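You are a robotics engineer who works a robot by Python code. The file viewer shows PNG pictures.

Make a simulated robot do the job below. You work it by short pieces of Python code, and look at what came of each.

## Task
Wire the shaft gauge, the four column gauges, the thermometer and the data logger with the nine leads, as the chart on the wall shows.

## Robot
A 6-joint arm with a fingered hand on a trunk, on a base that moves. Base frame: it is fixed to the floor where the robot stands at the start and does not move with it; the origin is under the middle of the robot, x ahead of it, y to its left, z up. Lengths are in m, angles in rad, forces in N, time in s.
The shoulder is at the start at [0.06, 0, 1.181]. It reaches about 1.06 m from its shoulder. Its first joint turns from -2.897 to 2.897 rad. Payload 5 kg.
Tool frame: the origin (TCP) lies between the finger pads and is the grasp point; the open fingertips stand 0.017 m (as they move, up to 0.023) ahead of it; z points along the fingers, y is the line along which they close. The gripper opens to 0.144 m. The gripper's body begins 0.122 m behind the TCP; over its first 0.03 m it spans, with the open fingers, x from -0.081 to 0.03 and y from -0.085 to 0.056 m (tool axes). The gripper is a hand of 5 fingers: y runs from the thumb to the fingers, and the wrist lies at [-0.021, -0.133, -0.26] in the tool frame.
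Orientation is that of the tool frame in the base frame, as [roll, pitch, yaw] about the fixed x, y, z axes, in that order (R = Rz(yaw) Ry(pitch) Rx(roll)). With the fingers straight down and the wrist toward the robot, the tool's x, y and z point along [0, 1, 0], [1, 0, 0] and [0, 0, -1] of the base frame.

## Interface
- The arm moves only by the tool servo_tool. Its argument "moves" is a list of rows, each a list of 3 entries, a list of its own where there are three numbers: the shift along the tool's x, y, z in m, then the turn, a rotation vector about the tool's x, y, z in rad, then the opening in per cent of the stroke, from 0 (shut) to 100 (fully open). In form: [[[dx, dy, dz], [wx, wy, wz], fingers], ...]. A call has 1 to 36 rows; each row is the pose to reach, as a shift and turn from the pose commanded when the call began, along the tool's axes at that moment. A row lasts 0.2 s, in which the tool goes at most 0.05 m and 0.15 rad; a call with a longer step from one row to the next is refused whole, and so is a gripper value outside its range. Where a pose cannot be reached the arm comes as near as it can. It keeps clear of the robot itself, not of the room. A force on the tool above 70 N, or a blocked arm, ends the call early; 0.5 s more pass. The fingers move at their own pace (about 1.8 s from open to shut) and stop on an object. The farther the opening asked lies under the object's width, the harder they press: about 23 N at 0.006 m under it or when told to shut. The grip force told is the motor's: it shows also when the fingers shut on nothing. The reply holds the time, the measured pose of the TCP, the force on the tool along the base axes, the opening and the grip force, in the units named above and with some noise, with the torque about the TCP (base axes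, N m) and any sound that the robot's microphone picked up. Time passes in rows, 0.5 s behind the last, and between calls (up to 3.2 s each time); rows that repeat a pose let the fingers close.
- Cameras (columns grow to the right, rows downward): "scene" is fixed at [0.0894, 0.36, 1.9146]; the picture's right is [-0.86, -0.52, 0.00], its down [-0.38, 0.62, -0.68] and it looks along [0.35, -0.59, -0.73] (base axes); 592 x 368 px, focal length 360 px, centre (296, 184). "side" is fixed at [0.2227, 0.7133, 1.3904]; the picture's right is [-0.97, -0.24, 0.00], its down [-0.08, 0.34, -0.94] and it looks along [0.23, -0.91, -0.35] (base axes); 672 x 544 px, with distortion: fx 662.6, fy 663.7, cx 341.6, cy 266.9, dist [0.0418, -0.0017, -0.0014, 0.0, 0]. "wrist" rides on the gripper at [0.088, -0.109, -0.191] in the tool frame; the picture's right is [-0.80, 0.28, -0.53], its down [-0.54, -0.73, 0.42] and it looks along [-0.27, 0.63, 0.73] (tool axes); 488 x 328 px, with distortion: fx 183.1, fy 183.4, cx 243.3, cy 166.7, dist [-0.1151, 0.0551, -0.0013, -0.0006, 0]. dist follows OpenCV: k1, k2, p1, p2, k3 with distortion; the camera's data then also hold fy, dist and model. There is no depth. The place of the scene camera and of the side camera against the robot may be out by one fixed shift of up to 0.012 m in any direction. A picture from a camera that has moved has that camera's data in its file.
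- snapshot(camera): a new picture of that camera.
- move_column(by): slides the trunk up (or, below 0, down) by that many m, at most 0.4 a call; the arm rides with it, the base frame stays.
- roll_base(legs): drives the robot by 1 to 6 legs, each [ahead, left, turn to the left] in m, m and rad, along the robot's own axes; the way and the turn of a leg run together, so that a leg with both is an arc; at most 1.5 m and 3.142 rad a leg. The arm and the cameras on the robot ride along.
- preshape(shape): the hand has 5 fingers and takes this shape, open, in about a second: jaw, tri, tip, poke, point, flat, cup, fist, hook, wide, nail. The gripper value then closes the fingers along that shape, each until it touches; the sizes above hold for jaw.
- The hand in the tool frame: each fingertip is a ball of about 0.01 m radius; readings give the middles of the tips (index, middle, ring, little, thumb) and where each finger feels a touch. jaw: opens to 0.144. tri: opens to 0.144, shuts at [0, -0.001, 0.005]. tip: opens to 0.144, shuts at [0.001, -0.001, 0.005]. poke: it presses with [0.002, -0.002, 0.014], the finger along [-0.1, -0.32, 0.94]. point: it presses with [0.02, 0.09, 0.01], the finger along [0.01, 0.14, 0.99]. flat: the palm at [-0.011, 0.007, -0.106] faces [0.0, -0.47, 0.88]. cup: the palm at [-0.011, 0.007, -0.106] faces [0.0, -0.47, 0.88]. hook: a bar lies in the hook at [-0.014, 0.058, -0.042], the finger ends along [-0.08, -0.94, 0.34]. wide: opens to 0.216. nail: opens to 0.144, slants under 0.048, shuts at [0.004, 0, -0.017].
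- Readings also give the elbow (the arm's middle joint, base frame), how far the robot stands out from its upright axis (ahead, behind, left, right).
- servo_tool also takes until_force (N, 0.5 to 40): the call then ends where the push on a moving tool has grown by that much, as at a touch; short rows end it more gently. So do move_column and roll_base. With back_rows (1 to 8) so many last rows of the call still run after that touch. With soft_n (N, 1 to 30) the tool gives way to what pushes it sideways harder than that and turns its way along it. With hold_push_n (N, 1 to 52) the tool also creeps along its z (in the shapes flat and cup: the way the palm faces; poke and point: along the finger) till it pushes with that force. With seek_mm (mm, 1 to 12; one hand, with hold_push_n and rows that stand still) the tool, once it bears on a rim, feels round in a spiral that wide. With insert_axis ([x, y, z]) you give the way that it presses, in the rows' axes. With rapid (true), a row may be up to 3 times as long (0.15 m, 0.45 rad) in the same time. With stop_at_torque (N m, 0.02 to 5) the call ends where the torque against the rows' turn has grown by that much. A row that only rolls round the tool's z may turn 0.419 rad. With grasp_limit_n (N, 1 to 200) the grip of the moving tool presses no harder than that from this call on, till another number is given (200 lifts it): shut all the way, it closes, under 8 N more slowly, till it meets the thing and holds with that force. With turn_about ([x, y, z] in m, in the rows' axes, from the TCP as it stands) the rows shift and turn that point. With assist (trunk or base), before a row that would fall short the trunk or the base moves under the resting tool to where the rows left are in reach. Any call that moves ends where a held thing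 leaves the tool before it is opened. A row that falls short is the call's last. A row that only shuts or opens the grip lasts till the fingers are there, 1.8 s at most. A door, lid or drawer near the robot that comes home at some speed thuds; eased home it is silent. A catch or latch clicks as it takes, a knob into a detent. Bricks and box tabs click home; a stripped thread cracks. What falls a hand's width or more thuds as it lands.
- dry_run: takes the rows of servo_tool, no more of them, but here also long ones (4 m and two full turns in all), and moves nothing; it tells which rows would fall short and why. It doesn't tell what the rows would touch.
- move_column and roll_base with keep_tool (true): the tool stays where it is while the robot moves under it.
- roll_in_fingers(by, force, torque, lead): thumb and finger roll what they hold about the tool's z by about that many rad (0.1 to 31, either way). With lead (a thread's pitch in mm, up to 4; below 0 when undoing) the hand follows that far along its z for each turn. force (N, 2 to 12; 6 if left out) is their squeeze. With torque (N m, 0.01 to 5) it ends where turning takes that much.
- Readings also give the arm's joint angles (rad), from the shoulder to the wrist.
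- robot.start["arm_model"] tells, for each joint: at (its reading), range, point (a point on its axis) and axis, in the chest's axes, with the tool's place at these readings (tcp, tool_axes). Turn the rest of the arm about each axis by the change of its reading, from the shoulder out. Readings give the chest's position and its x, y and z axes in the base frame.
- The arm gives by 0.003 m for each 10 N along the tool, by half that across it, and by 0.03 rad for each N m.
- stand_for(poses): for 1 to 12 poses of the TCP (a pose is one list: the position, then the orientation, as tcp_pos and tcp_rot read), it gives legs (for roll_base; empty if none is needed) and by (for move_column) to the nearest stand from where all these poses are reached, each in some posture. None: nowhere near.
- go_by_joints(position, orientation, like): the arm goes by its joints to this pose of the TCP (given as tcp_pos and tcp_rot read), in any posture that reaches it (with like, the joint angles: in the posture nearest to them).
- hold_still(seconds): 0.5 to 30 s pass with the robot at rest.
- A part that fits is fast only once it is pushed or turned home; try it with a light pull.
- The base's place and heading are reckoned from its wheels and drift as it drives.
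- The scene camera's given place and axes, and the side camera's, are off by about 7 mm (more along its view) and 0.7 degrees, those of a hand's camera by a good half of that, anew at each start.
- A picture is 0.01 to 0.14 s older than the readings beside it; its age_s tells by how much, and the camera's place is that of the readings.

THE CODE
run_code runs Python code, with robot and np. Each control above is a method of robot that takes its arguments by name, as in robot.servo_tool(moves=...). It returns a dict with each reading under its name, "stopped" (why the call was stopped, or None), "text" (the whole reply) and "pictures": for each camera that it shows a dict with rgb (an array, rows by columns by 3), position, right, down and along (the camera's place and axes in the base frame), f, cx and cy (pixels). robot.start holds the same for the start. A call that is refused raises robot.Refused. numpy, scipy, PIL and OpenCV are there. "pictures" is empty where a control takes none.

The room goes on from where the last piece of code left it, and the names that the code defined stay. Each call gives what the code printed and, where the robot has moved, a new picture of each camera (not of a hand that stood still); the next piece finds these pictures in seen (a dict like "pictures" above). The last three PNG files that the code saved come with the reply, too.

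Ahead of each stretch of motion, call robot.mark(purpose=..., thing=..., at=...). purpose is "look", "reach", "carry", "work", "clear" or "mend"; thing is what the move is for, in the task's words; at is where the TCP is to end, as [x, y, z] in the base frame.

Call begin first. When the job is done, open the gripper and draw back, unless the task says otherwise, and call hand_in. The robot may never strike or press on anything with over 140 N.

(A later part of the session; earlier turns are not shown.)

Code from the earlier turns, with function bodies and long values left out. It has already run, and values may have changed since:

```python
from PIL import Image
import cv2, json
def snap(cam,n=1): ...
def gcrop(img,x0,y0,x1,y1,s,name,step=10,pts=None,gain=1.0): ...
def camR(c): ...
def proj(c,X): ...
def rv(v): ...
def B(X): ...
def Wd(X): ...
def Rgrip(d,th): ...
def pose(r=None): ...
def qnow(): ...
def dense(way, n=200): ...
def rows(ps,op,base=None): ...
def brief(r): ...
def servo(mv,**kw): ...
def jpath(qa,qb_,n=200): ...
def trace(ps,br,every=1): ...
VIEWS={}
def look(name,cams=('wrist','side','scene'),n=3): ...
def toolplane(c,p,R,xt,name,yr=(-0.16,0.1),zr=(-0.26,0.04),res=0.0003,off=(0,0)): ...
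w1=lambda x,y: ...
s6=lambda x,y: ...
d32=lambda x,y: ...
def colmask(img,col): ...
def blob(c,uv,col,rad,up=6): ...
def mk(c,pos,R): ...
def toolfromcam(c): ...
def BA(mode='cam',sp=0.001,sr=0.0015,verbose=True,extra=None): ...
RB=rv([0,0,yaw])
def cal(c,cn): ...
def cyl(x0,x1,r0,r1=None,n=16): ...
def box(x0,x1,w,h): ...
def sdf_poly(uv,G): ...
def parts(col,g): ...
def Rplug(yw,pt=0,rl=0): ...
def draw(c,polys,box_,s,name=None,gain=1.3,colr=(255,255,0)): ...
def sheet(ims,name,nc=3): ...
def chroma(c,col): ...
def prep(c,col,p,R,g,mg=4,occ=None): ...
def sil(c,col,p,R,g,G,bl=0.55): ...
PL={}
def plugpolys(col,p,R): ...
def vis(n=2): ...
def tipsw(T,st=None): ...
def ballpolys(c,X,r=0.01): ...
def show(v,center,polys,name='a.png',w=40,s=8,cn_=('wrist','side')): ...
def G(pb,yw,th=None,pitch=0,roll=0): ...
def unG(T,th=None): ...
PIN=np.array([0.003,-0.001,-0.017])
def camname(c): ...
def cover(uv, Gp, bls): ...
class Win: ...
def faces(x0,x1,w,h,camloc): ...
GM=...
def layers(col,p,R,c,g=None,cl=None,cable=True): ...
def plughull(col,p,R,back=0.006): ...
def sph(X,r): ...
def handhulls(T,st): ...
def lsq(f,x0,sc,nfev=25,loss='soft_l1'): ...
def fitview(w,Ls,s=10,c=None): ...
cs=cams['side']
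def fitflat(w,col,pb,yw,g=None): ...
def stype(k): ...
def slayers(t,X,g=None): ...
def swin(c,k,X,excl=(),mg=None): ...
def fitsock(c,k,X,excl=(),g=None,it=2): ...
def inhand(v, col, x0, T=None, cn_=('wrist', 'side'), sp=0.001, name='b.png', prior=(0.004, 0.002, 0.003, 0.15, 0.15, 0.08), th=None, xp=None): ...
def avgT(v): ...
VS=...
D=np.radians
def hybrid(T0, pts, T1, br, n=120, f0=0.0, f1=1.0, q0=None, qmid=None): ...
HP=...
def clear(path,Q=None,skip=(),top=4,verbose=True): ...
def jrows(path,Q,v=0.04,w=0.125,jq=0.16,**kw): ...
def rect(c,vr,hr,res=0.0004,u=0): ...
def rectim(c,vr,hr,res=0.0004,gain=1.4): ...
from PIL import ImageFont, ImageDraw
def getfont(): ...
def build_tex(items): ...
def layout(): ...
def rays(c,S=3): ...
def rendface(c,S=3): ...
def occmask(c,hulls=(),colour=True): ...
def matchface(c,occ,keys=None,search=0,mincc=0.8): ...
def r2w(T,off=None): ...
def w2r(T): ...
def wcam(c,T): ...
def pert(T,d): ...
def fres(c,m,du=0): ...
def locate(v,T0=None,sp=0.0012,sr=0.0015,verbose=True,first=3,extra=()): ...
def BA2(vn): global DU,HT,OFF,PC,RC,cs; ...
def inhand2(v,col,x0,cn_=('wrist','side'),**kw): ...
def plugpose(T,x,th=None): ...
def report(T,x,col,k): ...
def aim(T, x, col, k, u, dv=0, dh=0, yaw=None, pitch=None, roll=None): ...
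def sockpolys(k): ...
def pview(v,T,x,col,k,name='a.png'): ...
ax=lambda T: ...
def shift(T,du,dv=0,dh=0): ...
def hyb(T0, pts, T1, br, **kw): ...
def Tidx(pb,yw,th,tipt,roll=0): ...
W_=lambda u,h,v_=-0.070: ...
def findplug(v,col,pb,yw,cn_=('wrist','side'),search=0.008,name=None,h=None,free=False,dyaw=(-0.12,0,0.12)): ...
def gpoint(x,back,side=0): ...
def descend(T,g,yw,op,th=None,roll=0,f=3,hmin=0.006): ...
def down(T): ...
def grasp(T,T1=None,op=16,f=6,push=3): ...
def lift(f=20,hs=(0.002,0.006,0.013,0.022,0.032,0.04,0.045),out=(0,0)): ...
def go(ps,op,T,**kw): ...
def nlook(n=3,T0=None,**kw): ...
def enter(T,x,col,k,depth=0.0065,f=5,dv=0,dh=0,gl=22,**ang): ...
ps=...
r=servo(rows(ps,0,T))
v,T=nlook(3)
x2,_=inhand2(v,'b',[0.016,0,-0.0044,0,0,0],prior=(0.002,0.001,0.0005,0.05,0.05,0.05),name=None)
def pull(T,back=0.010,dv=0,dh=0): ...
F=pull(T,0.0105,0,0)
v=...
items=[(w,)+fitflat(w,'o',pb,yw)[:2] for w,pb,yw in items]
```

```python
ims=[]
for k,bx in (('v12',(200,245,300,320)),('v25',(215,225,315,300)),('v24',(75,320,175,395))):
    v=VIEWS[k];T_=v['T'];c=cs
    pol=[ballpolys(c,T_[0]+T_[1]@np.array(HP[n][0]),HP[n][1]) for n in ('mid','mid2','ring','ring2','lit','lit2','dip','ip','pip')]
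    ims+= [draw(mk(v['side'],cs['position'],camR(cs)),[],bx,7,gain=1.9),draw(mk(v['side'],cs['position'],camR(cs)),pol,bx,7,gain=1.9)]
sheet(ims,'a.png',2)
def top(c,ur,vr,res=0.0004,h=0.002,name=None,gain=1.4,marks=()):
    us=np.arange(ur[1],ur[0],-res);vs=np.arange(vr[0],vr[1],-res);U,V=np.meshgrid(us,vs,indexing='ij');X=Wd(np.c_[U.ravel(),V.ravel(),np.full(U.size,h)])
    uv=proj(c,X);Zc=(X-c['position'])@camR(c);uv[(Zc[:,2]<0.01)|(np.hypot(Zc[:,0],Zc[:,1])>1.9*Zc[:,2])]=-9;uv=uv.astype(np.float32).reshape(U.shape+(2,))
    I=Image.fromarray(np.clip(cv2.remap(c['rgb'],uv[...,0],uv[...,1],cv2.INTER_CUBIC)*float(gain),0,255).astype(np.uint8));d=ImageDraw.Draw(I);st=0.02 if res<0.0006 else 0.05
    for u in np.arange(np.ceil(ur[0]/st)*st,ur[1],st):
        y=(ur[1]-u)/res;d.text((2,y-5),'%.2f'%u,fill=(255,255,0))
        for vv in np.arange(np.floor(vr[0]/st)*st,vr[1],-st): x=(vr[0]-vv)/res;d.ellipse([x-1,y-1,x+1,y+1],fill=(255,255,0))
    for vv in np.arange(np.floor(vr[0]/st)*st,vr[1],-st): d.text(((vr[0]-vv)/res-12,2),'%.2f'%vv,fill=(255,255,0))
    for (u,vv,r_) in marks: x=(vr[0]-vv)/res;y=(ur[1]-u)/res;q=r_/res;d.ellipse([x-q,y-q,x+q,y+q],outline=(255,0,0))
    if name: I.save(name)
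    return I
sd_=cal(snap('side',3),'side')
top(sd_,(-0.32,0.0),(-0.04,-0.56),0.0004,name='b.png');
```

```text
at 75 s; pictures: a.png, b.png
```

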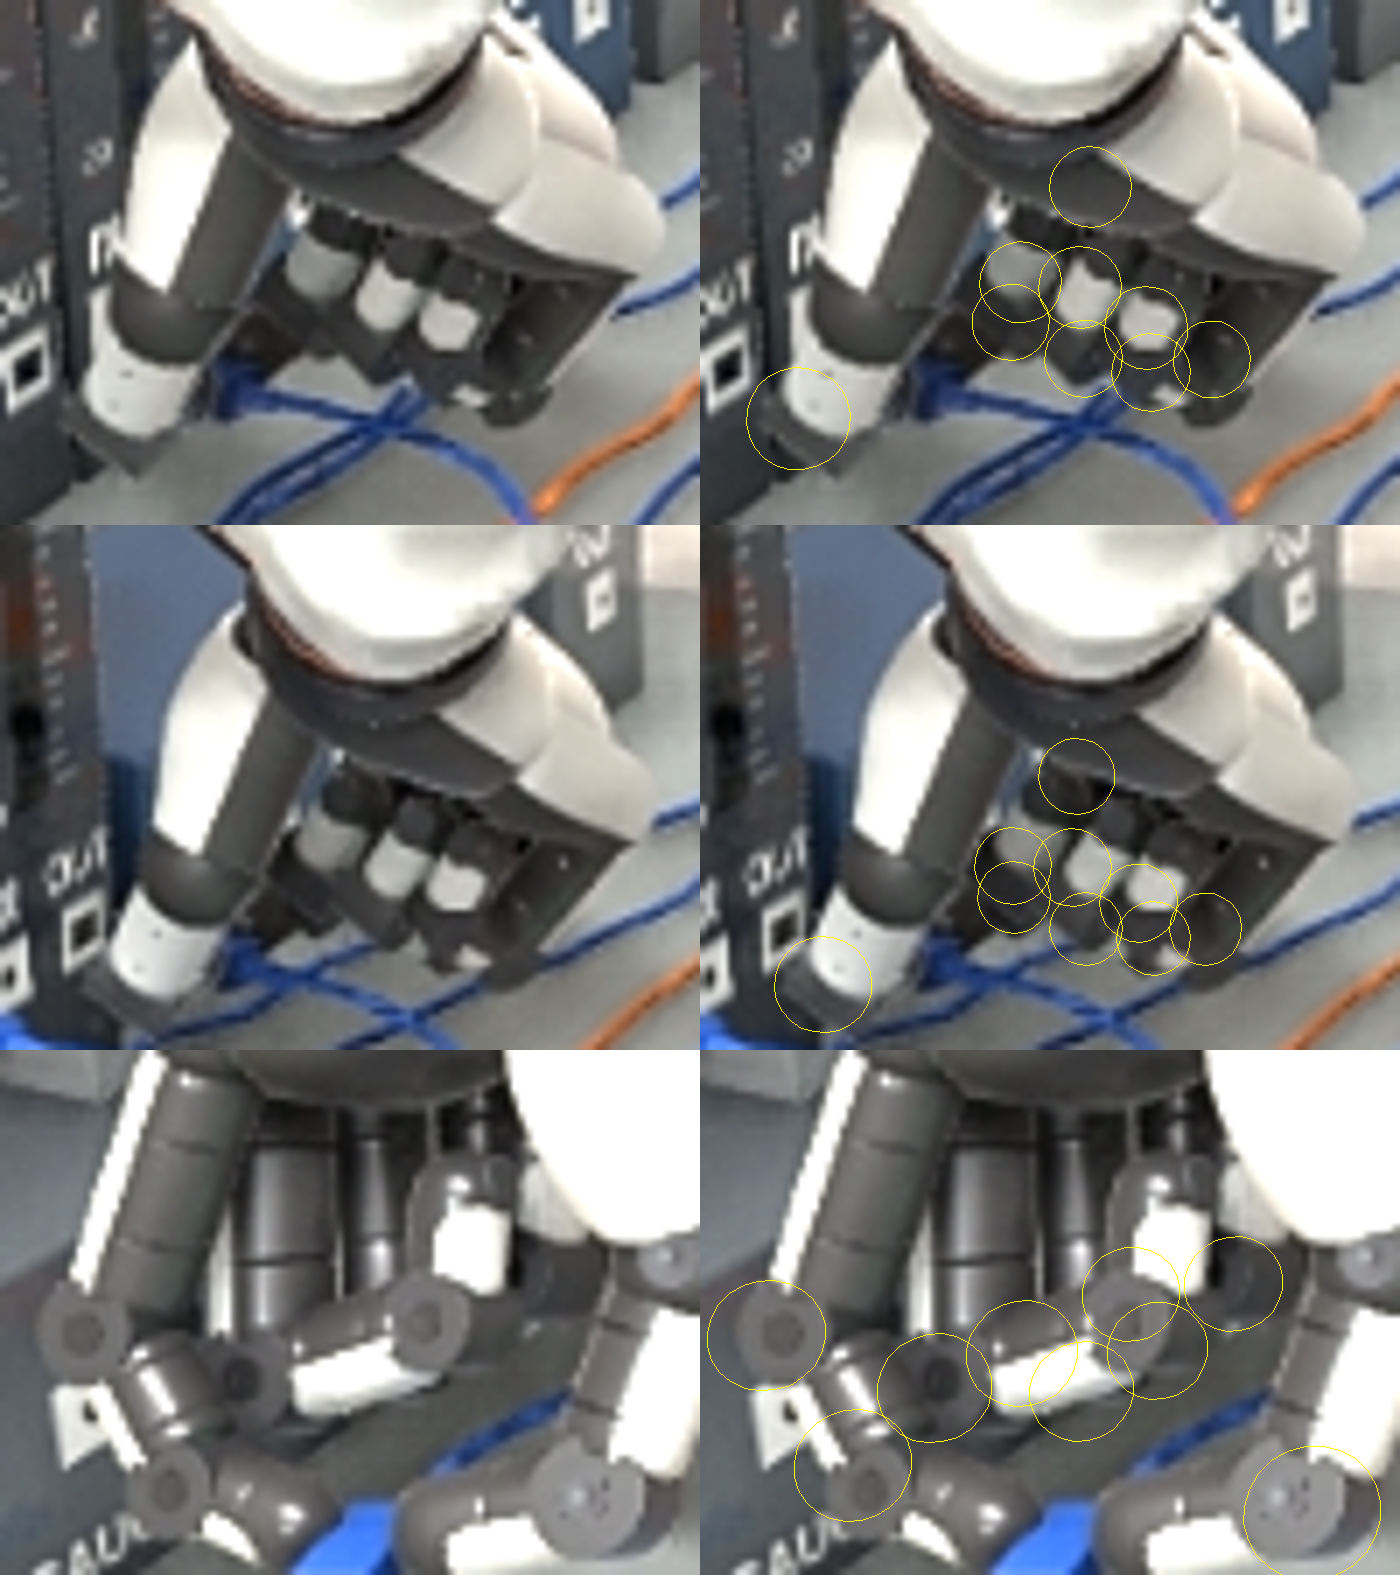

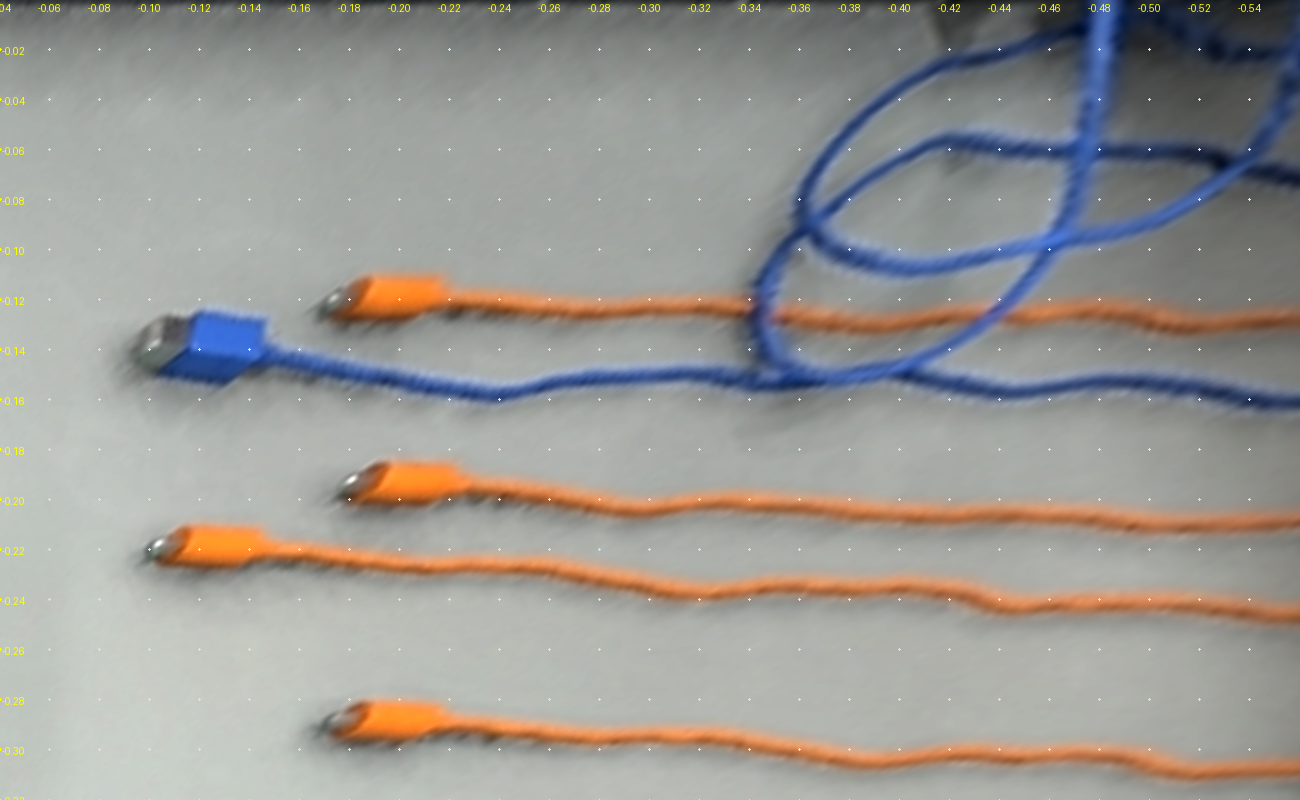

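```python
HP['lit']=([-0.063,0.022,-0.057],0.01);HP['cam']=([0.091,-0.118,-0.204],0.018)
def release(T,op=18,fwd=0.003,up=0.035,back=0.012,what=''):
    # T: where the hand is; the arm is aimed fwd behind it while it pulls
    Tc=shift(T,-fwd);Tb=shift(T,-back,0,up)
    robot.mark(purpose='clear',thing=what,at=[float(x) for x in Tb[0]])
    ps=[T,T,shift(T,-0.08*back,0,0.14*up),shift(T,-0.33*back,0,0.43*up),shift(T,-0.75*back,0,0.8*up),Tb]
    servo(rows(ps,op,Tc));return r2w(pose())
T=r2w(pose());Tb=release(T,16,what='first blue lead, left plug in D OUT')
TH=D(28)
T1=G([-0.1215,-0.197,0.036],D(89))
robot.mark(purpose='reach',thing='left plug of the first orange lead',at=[float(x) for x in G([-0.1223,-0.197,0.011],D(89))[0]])
path,Q=hyb(Tb,[[-0.08,-0.43,0.125],[-0.12,-0.32,0.125],[-0.122,-0.22,0.08]],T1,1,f0=0.0,f1=0.95)
clear(path,Q);r=go(jrows(path,Q,r0=1),14,Tb);print(r['fingertips'][0],r['fingertips'][4])
v,T=nlook(3);print(unG(T))
x=findplug(v,'o',(-0.1223,-0.1766),D(89),search=0,name='a.png');print(gpoint(x,0.02))
```

```text
t 76.4 stop None B [-0.0257 -0.4785  0.067 ] F(b) [-0.2313 -0.4433 -0.1   ] T [0.0231 0.0443 0.02  ] op 0.0237 ff 0.1 q [ 0.475  0.775  1.562  2.    -0.541 -0.463]
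   > joints allow a turn about the tool's z of: [0.524, -0.175]
clear [(('thumb', 'cols'), 0.02, 0), (('idx', 'cols'), 0.02, 0), (('ip', 'cols'), 0.021, 0), (('dip', 'logger'), 0.022, 0)]
t 80.7 stop None B [-0.1209 -0.1947  0.019 ] F(b) [ 0.0856  1.3314 -1.9   ] T [0.0066 0.0214 0.02  ] op 0.0196 ff 0.1 q [ 0.49   0.7    1.876  1.421  0.66  -1.735]
   > joints allow a turn about the tool's z of: [0.349, -1.571]
[0.0044, 0.0213, -0.0162] [0.0026, -0.0219, -0.0182]
locate n 23 shift(b) mm [-0.7  0.6 -0. ] rot mrad [ 0.7 -0.  -0.6] sg [0.2 0.2 0.2 0.8 1.4 1. ] cost 3.6
(array([-0.1222, -0.1982,  0.0356]), array([89.0116, -0.1473, -0.0089]))
plug front [-0.1228 -0.1759  0.005 ] yaw,pitch,roll [89.4  0.   0. ] cost 546 n [342, 394]
[-0.123  -0.1959]
at 81 s; pictures: scene, wrist, side, a.png
```

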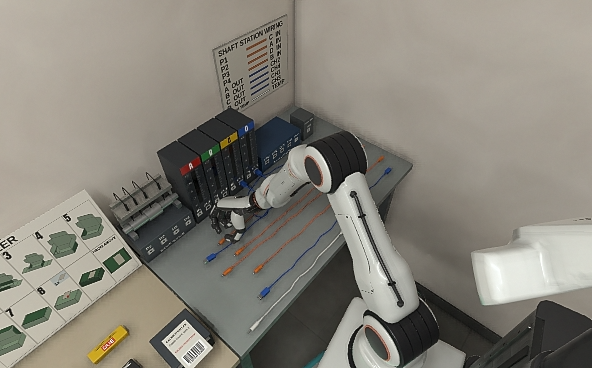

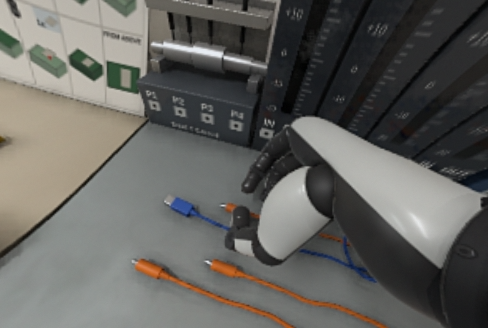

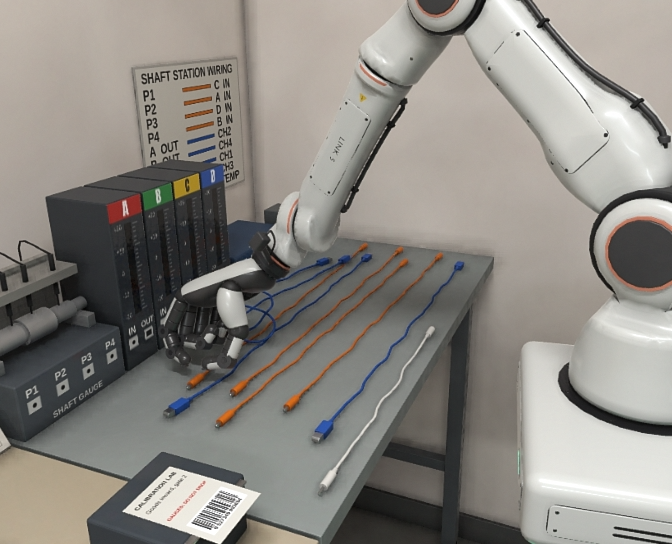

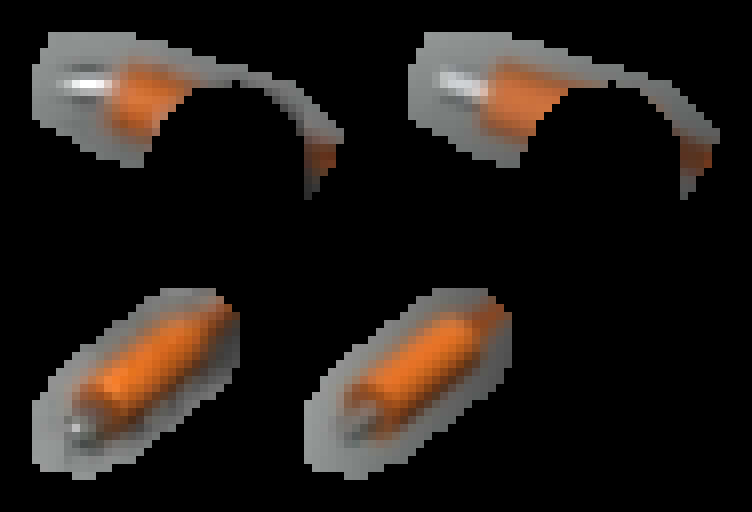

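```python
g=gpoint(x,0.020)+[0.0005,0];yw=x[2]-D(3)
r=descend(T,g,yw,14);print(r['fingertips'][0],r['fingertips'][4])
T=r2w(pose());print(unG(T))
assert unG(T)[0][2]<0.0145
r=grasp(T)
v,T=nlook(3);print(unG(T))
xh,_=inhand2(v,'o',[0.02,0.001,-0.0055,0.05,0,0],name='b.png',prior=(0.004,0.002,0.003,0.15,0.15,0.002));print(B(plugpose(T,xh)[0]))
gcrop(v['side']['rgb'],150,330,260,410,10,'a.png',gain=1.6)
```

```text
t 83.0 stop stopped in row 9: the force on the tool changed by as much as was asked; the commanded pose now lies on the row's line, as far along as the tool got B [-0.1222 -0.1912 -0.0072] F(b) [-0.7231  0.084   1.    ] T [ 0.    0.   -0.02] op 0.0207 ff 0.0 q [ 0.478  0.744  1.887  1.56   0.634 -1.827]
   > touch: [[-0.0025, 0.0141, -0.0067], -, -, -, -]
   > joints allow a turn about the tool's z of: [0.349, -1.571]
   > stopped in row 9: the force on the tool changed by as much as was asked; the commanded pose now lies on the row's line, as far along as the tool got
[0.0044, 0.0213, -0.0162] [0.0031, -0.0208, -0.0187]
(array([-0.123 , -0.1955,  0.01  ]), array([86.5999, -0.0655,  0.2042]))
t 84.9 stop None B [-0.1227 -0.1913 -0.0073] F(b) [-0.4757  0.4286  2.8   ] T [-0.0147  0.028  -0.04  ] op 0.0044 ff 5.9 q [ 0.478  0.744  1.888  1.562  0.634 -1.829]
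   > mean force: [-0.27, 0.59, 2.95]
   > touch: [[0.0031, 0.004, -0.0122], -, -, -, [0.0026, -0.0065, -0.0132]]
   > joints allow a turn about the tool's z of: [0.349, -1.571]
[0.0046, 0.0115, -0.016] [0.0025, -0.0158, -0.0183]
locate n 21 shift(b) mm [0.8 0.9 0.6] rot mrad [ 0.8 -0.3  1.2] sg [0.2 0.1 0.2 0.7 1.5 0.8] cost 3.3
(array([-0.1229, -0.1952,  0.0107]), array([86.6691, -0.0392,  0.2154]))
in hand [ 0.0194  0.0011 -0.0079] [ 3.7 -1.2  0. ] shift [-0.0005 -0.0001  0.    ] sg [0.0001 0.0001 0.0002] [0.5 0.8 0. ] cost 727
[-0.1229 -0.1758  0.0028]
at 85 s; pictures: scene, wrist, side, b.png, a.png
```

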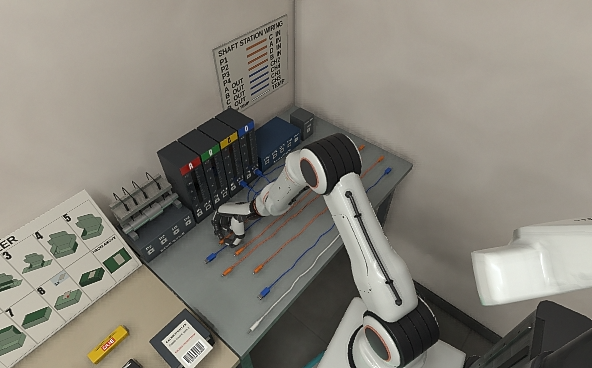

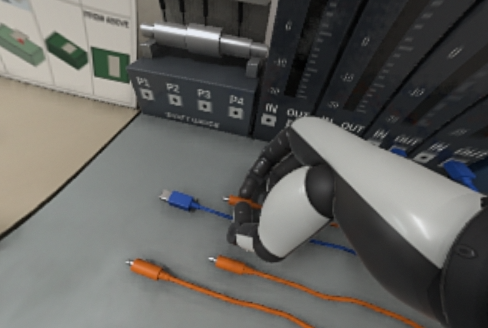

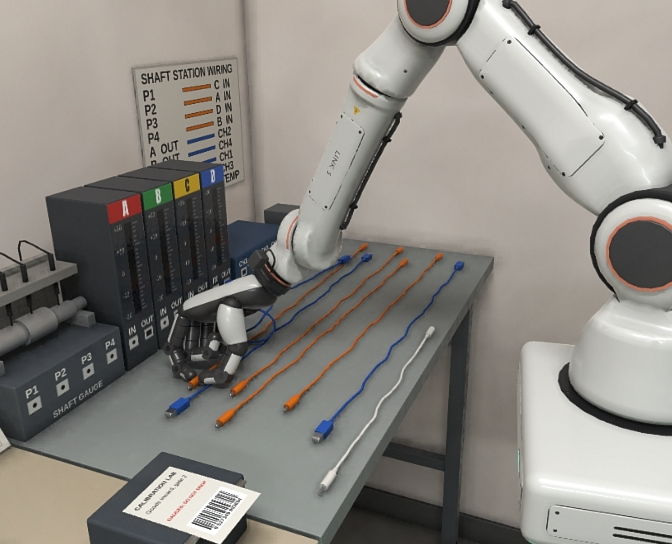

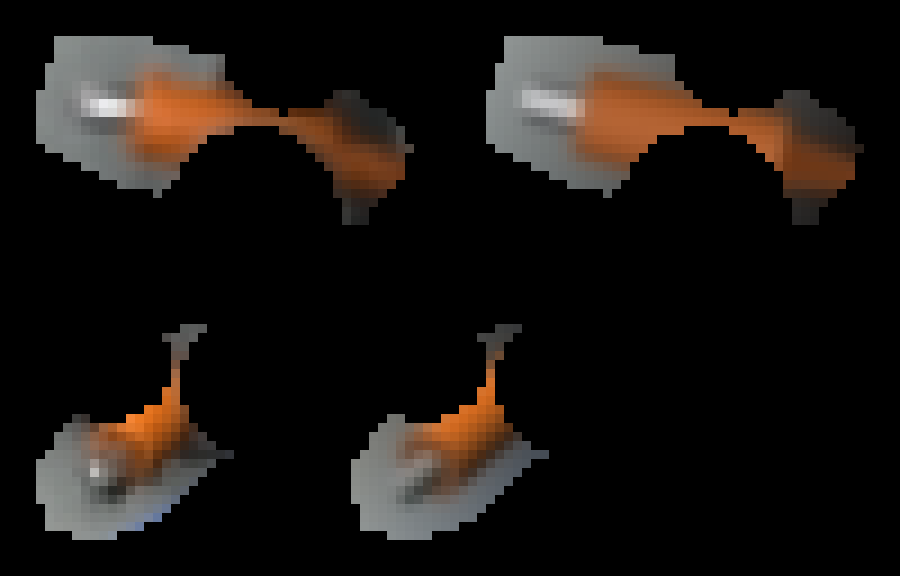

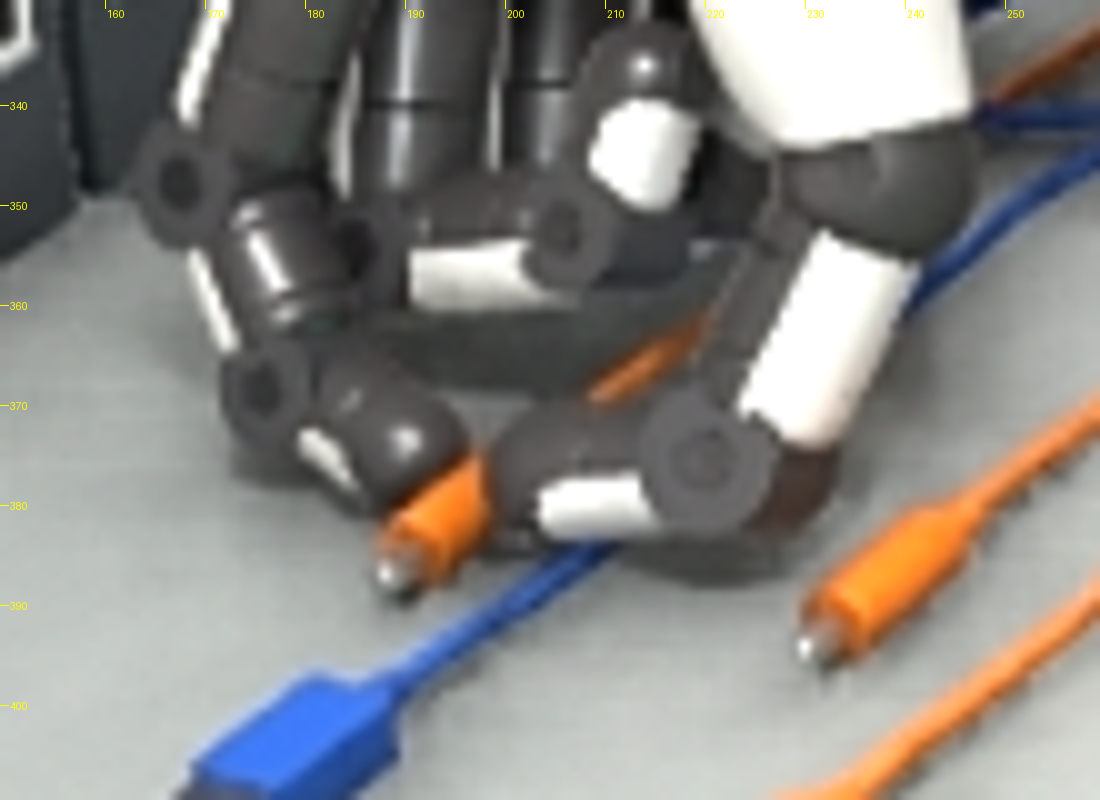

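```python
robot.mark(purpose='carry',thing='first orange lead, left plug to P4',at=[float(a) for a in G([-0.02,VS['P4'],0.05],0)[0]])
r=lift(f=20)
v,T=nlook(4);print(unG(T))
xh,_=inhand2(v,'o',[0.02,0.001,-0.006,0.05,0,0],name='b.png',prior=(0.004,0.002,0.003,0.15,0.15,0.002))
gcrop(v['side']['rgb'],150,305,260,385,10,'a.png',gain=1.6);gcrop(v['wrist']['rgb'],210,175,280,225,14,'c.png',gain=1.6)
```

```text
t 86.7 stop None B [-0.1222 -0.1909  0.0375] F(b) [0.0501 0.3122 0.1   ] T [ 0.0296  0.0049 -0.03  ] op 0.0021 ff 9.2 q [ 0.478  0.642  1.913  1.442  0.625 -1.684]
   > touch: [[0.0033, 0.0041, -0.0127], -, -, -, [0.0036, -0.0072, -0.0123]]
   > joints allow a turn about the tool's z of: [0.349, -1.571]
[0.0052, 0.0101, -0.0151] [0.003, -0.0154, -0.0173]
locate n 23 shift(b) mm [ 0.1  0.5 -0.4] rot mrad [-0.3  0.2  0.1] sg [0.2 0.2 0.2 0.8 1.4 0.9] cost 2.8
(array([-0.1229, -0.1949,  0.0548]), array([86.6293, -0.0954,  0.1256]))
in hand [ 0.019   0.0024 -0.0053] [ 2.2 -0.9  0. ] shift [-0.0003 -0.0002  0.0001] sg [0.0001 0.0002 0.0002] [0.6 1.1 0. ] cost 669
at 87 s; pictures: scene, wrist, side, b.png, a.png, c.png
```

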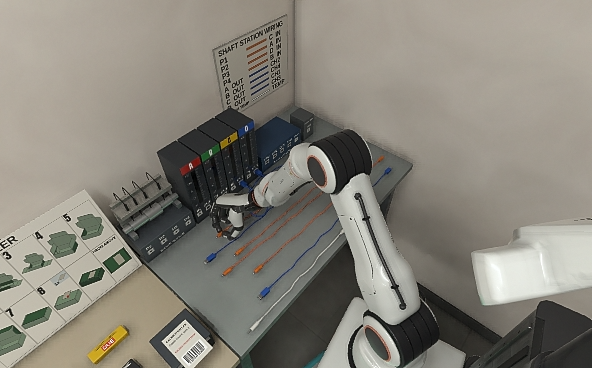

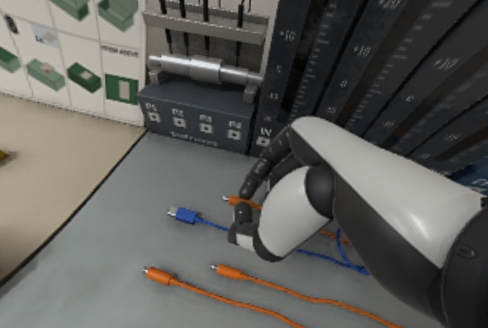

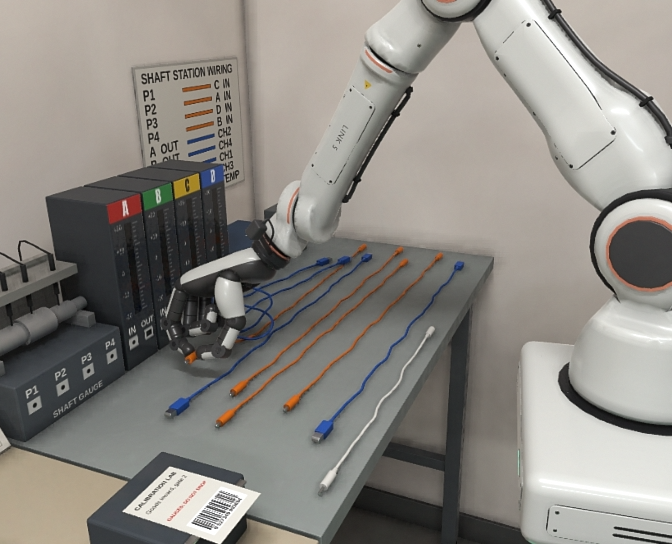

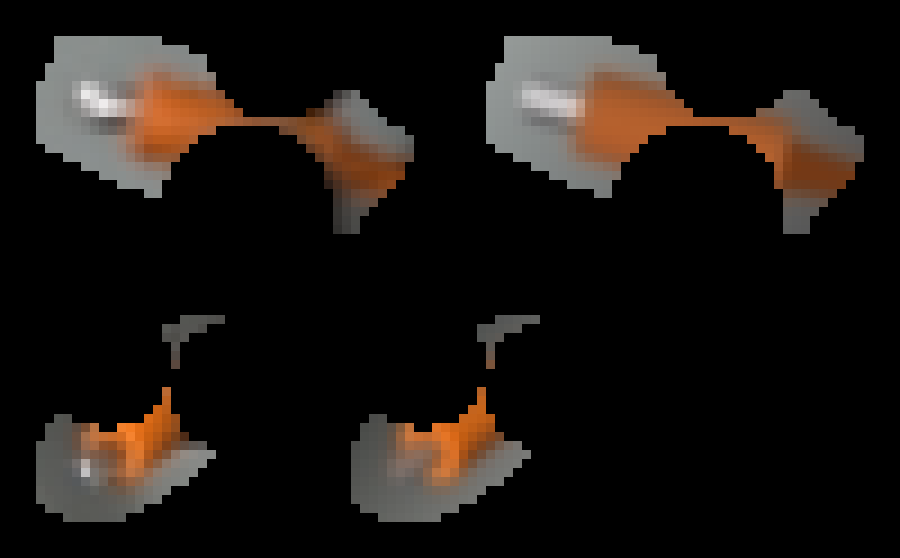

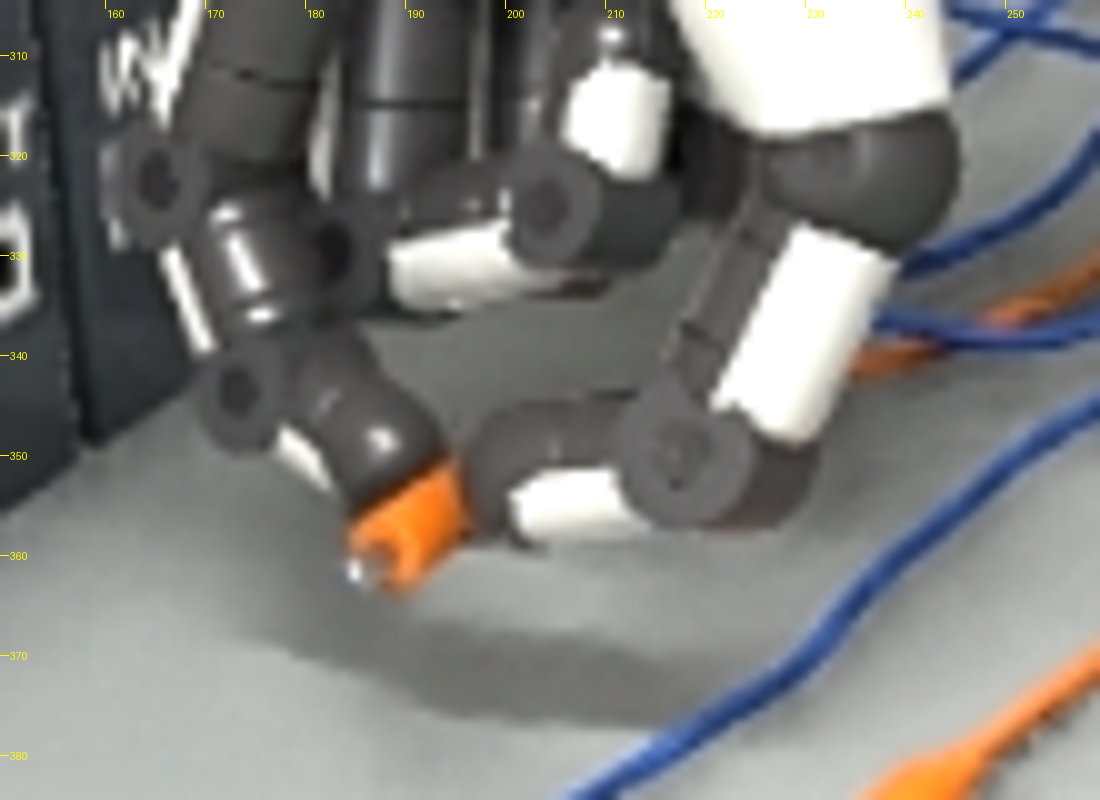

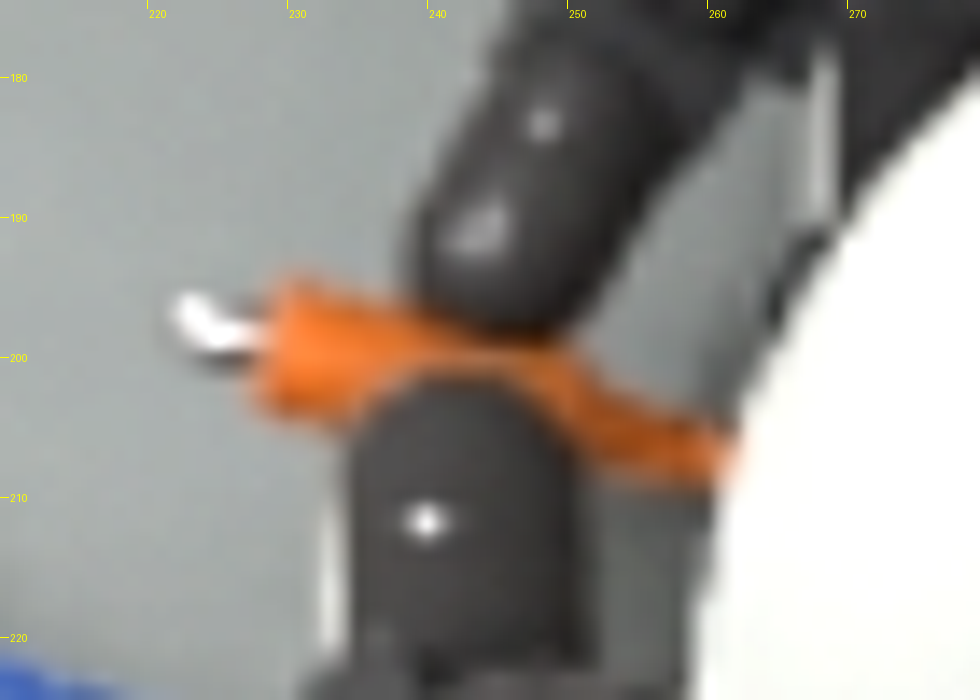

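```python
def inhand3(v,col,x0,cn_=('wrist','side'),name=None,sang=(0.1,0.06,0.05),sx=0.003,zp=None,th=None,T=None):
    T=T or v['T'];Rg=T[1]@Rgrip((1,0),TH if th is None else th).T;o=T[0]+T[1]@PIN;x0=np.array(x0,float)
    tp=(tipsw(T,v['st'])[[0,4]]-o)@Rg;g=GM[col]
    if col=='b': yp=(tp[0,1]+0.0076+tp[1,1]-0.0092)/2;zq=x0[2]-x0[0]*x0[4];sy,sz=0.0006,0.0005
    else:
        pen=0.00004*v['st']['finger_force'];ri=g[1]/2+0.0080-pen;rt=g[1]/2+0.0096-pen;a=tp[0,1:];b=tp[1,1:];d=np.linalg.norm(b-a);e=(b-a)/d
        l=(ri*ri-rt*rt+d*d)/(2*d);hh=np.sqrt(max(ri*ri-l*l,1e-8));yp,zq=a+e*l+np.array([e[1],-e[0]])*hh;sy,sz=0.0005,0.0009
    if zp is not None: zq,sz=zp
    def pl(x,d=np.zeros(3)): return o+d+Rg@x[:3],Rg@rv([0,0,x[3]])@rv([0,-x[4],0])@rv([x[5],0,0])
    cw=wcam(v['wrist'],T);x=np.r_[x0,0,0,0]
    for it in range(2):
        ws=[]
        for cn in cn_:
            c=cw if cn=='wrist' else cal(v[cn],cn);d=np.zeros(3) if cn=='wrist' else x[6:9];p,R=pl(x,d)
            hh=[h+d for h in handhulls(T,v['st'])]
            if cn=='side': hh=[h for h in hh if np.linalg.norm(h.mean(0)-c['position'])<np.linalg.norm(o-c['position'])+0.03]
            if col!='b': hh=hh+[p+cyl(0.004,g[3]+0.003,0.0035)@R.T]
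            w=Win(c,plughull(col,p,R,0.011),3.5,hh,0.6 if cn=='wrist' else 1.0)
            if w.ok.sum()>30: ws.append((cn,w,(c['position']-p)@R))
        def f(x):
            pr=[(x[0]-x0[0])/sx,(x[1]-x[0]*x[3]-yp)/sy,(x[2]-x[0]*x[4]-zq)/sz]+list((x[3:6]-x0[3:6])/np.array([sang[0],sang[1],sang[2] if col=='b' else 0.002]))+list(x[6:9]/0.0005)
            return np.concatenate([w.res(layers(col,*pl(x,np.zeros(3) if cn=='wrist' else x[6:9]),w.c,cl=cl),wc=1.3 if col=='b' else 1.8) for cn,w,cl in ws]+[np.repeat(pr,16)])
        x,sg,cost=lsq(f,x,[0.001]*3+[0.03]*3+[0.001]*3)
    if name: sheet([fitview(w,layers(col,*pl(x,np.zeros(3) if cn=='wrist' else x[6:9]),w.c,cl=cl),9) for cn,w,cl in ws],name,1)
    print('in hand mm',(x[:3]*1000).round(1),np.degrees(x[3:6]).round(1),'at pinch y,z',np.round([1000*(x[1]-x[0]*x[3]),1000*(x[2]-x[0]*x[4])],1),'prior',np.round([yp*1000,zq*1000],1),'shift',(x[6:]*1000).round(1),'cost',round(cost))
    return x[:6]
xh=inhand3(v,'o',xh)
T1=aim(T,xh,'o','P4',-0.016,yaw=0,pitch=0,roll=0);print(unG(T1))
path,Q=hyb(T,[[-0.12,-0.18,0.07],[-0.095,-0.158,0.066]],T1,-1,f0=0.0,f1=0.8)
clear(path,Q);ps=jrows(path,Q,v=0.03,w=0.125)
r=go(ps,0,T,grasp_limit_n=20);print(r['fingertips'][0],r['fingertips'][4])
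v,T=nlook(4);print(unG(T))
x2=inhand3(v,'o',xh,name='b.png');report(T,x2,'o','P4');pview(v,T,x2,'o','P4')
```

```text
in hand mm [19.3  2.4 -5.1] [4.2 2.5 0. ] at pinch y,z [ 1.  -5.9] prior [ 1. -7.] shift [-0.6 -0.3  0.1] cost 911
(array([-0.0443, -0.151 ,  0.0499]), array([-4.2125, -2.5316, -0.1871]))
clear [(('ip', 'gauge'), 0.031, 119), (('thumb', 'gauge'), 0.033, 119), (('idx', 'gauge'), 0.035, 119), (('idx', 'cols'), 0.037, 119)]
t 90.8 stop None B [-0.0411 -0.1535  0.0315] F(b) [ 0.3122 -0.0501  0.4   ] T [-0.0099 -0.0016  0.05  ] op 0.0021 ff 9.0 q [-0.101  0.833  1.546  2.395 -1.075 -0.056]
   > touch: [[0.0019, 0.0037, -0.0086], -, -, -, [0.0002, -0.0069, -0.0073]]
   > joints allow a turn about the tool's z of: [0.349, -5.061]
[0.0052, 0.0101, -0.0151] [0.0045, -0.015, -0.017]
locate n 13 shift(b) mm [-0.3 -0.5 -0.3] rot mrad [ 1.8 -0.3 -3.1] sg [0.1 0.2 0.5 2.4 1.5 0.9] cost 22.1
(array([-0.0435, -0.1518,  0.0488]), array([-4.5114, -2.2673,  0.0642]))
in hand mm [19.7 -1.7 -6. ] [-8.1  4.7  0. ] at pinch y,z [ 1.  -7.6] prior [ 0.9 -7.2] shift [ 0.1  0.1 -0.1] cost 493
tip-socket mm [-15.4  -7.   -1.6] yaw,pitch,roll [-12.6   2.5  -0.3]
at 91 s; pictures: scene, wrist, side, b.png, a.png
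```

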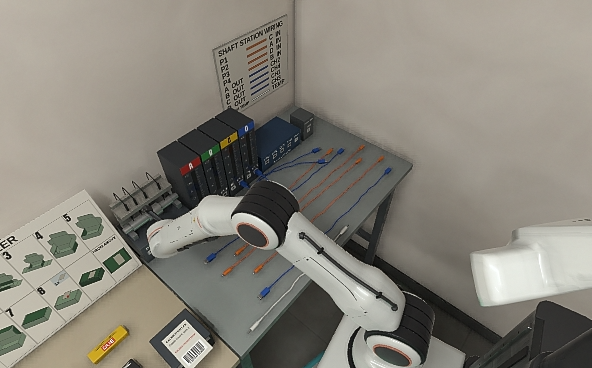

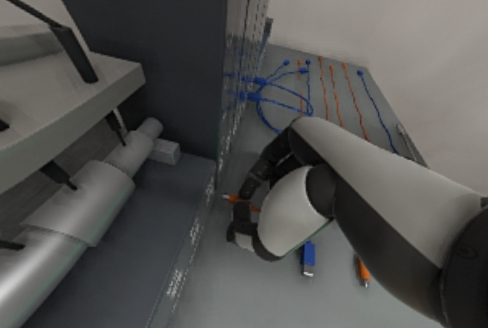

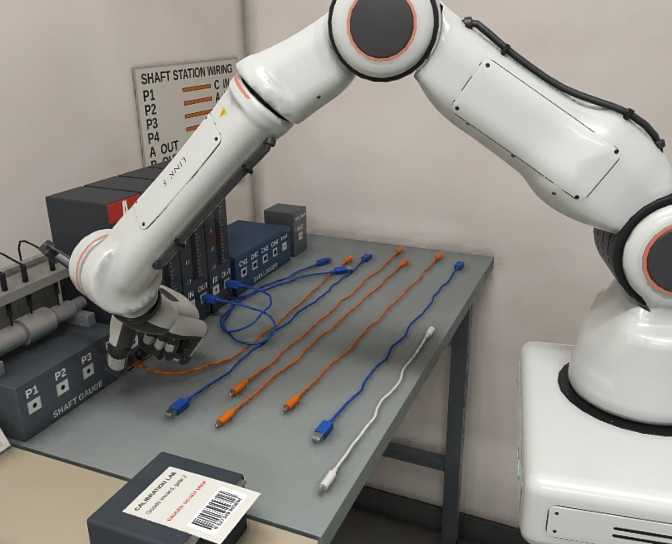

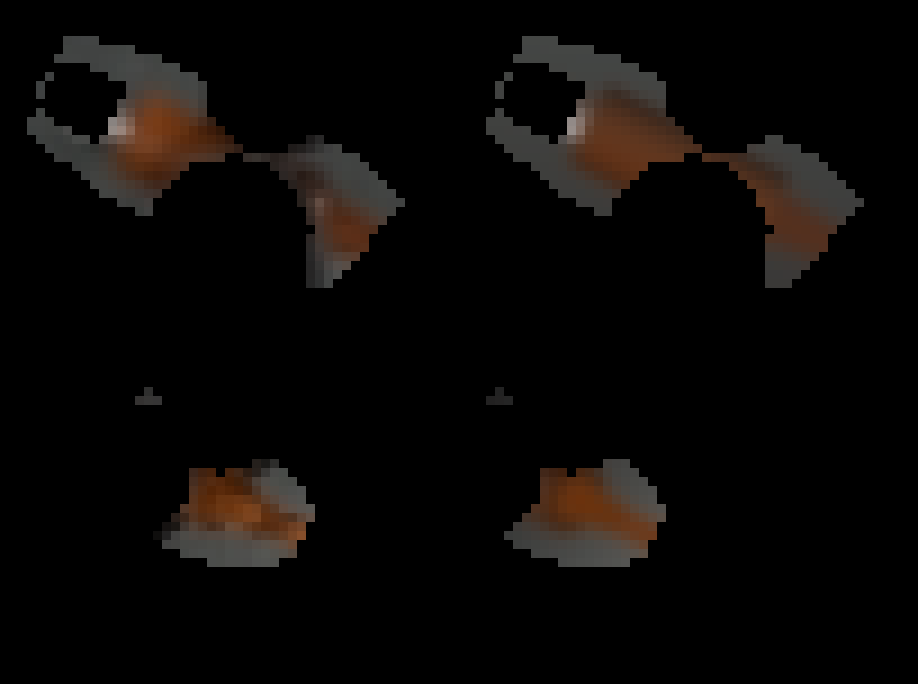

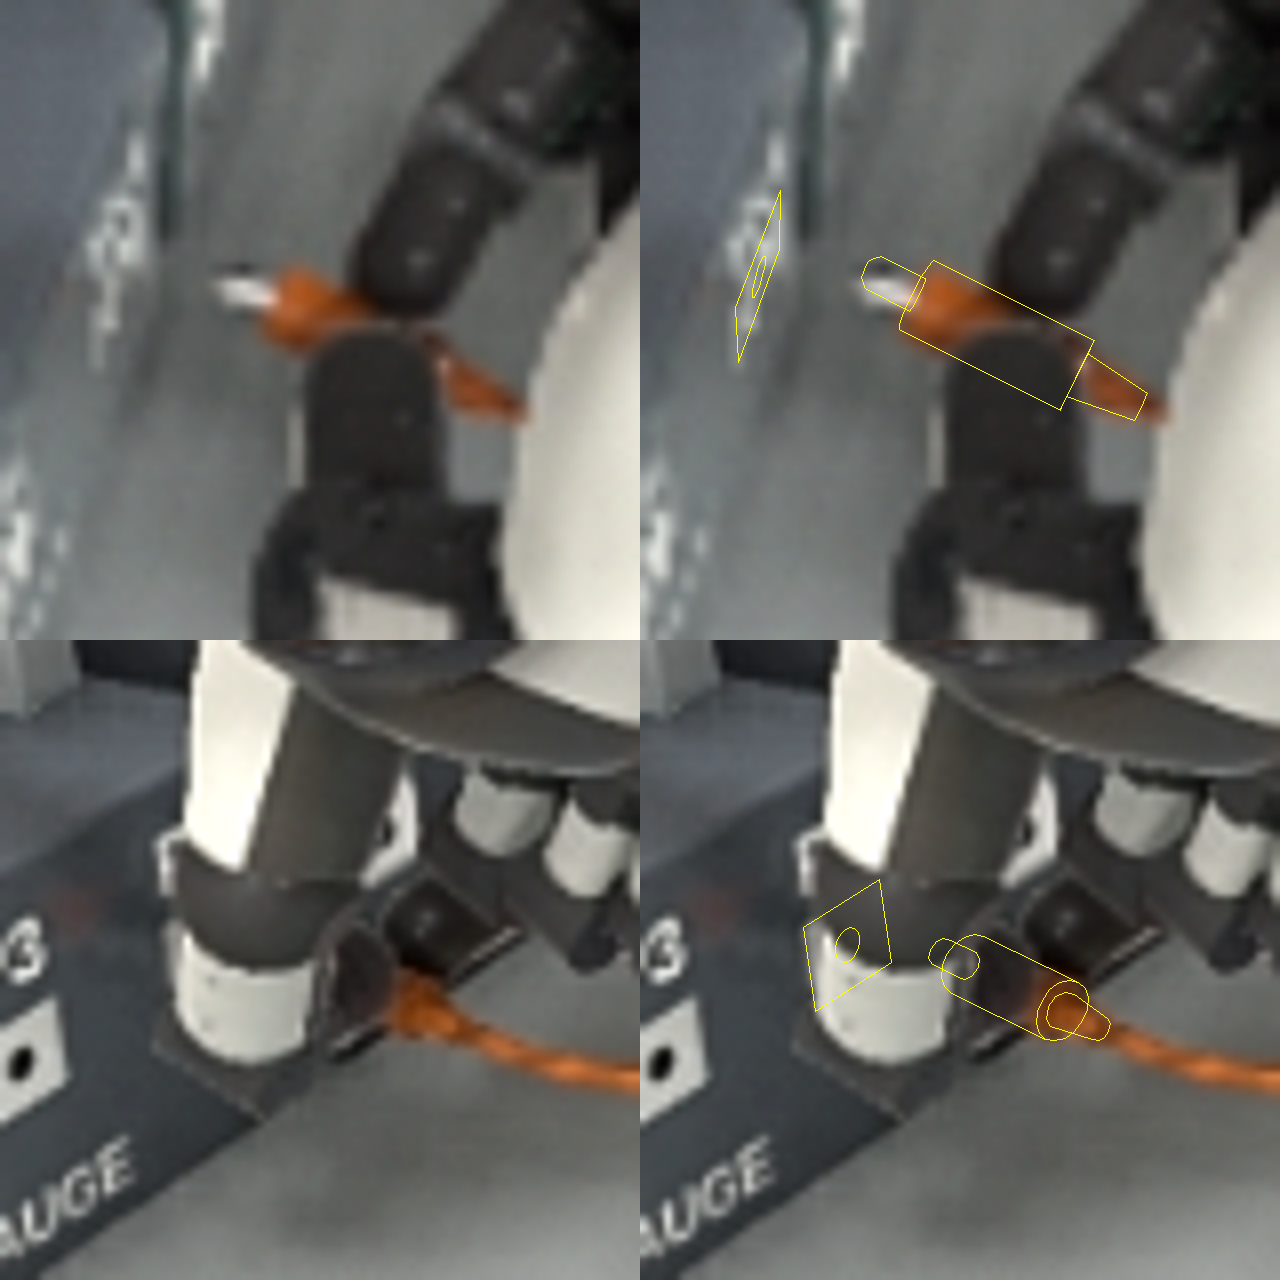

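```python
res_=[]
for yw0,pt0 in ((-8,5),(-3,14),(2,24)):
    x0=[0.019,0.001+0.019*D(yw0),-0.0075+0.019*D(pt0),D(yw0),D(pt0),0]
    x_=inhand3(v,'o',x0,sang=(0.4,0.4,0.1));res_.append(x_);report(T,x_,'o','P4')
ims=[]
c=wcam(v['wrist'],T);c2=cal(v['side'],'side')
for x_ in res_:
    p,R=plugpose(T,x_);pol=[X for X,_ in layers('o',p,R,cs,cable=True) if len(X)>4];uv=proj(c2,p)[0]
    ims+=[draw(c,pol,(215,185,270,217),12,gain=2.2),draw(c2,pol,(uv[0]-15,uv[1]-12,uv[0]+40,uv[1]+20),12,gain=2.0)]
ims+=[draw(c,[],(215,185,270,217),12,gain=2.2),draw(c2,[],(uv[0]-15,uv[1]-12,uv[0]+40,uv[1]+20),12,gain=2.0)]
sheet(ims,'a.png',2)
```

```text
in hand mm [19.7 -1.4 -5.4] [-7.3  6.2 -0. ] at pinch y,z [ 1.1 -7.5] prior [ 0.9 -7.2] shift [ 0.   0.1 -0. ] cost 475
tip-socket mm [-15.4  -6.6  -0.7] yaw,pitch,roll [-11.8   3.9  -0.2]
in hand mm [19.7 -1.3 -5.1] [-6.9  6.8 -0. ] at pinch y,z [ 1.1 -7.5] prior [ 0.9 -7.2] shift [ 0.  0. -0.] cost 484
tip-socket mm [-15.3  -6.4  -0.4] yaw,pitch,roll [-11.3   4.6  -0.2]
in hand mm [19.8 -0.7 -4.4] [-5.2  8.6 -0. ] at pinch y,z [ 1.1 -7.4] prior [ 0.9 -7.2] shift [-0. -0.  0.] cost 495
tip-socket mm [-15.1  -5.6   0.6] yaw,pitch,roll [-9.7  6.3 -0.1]
at 91 s; pictures: a.png
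```

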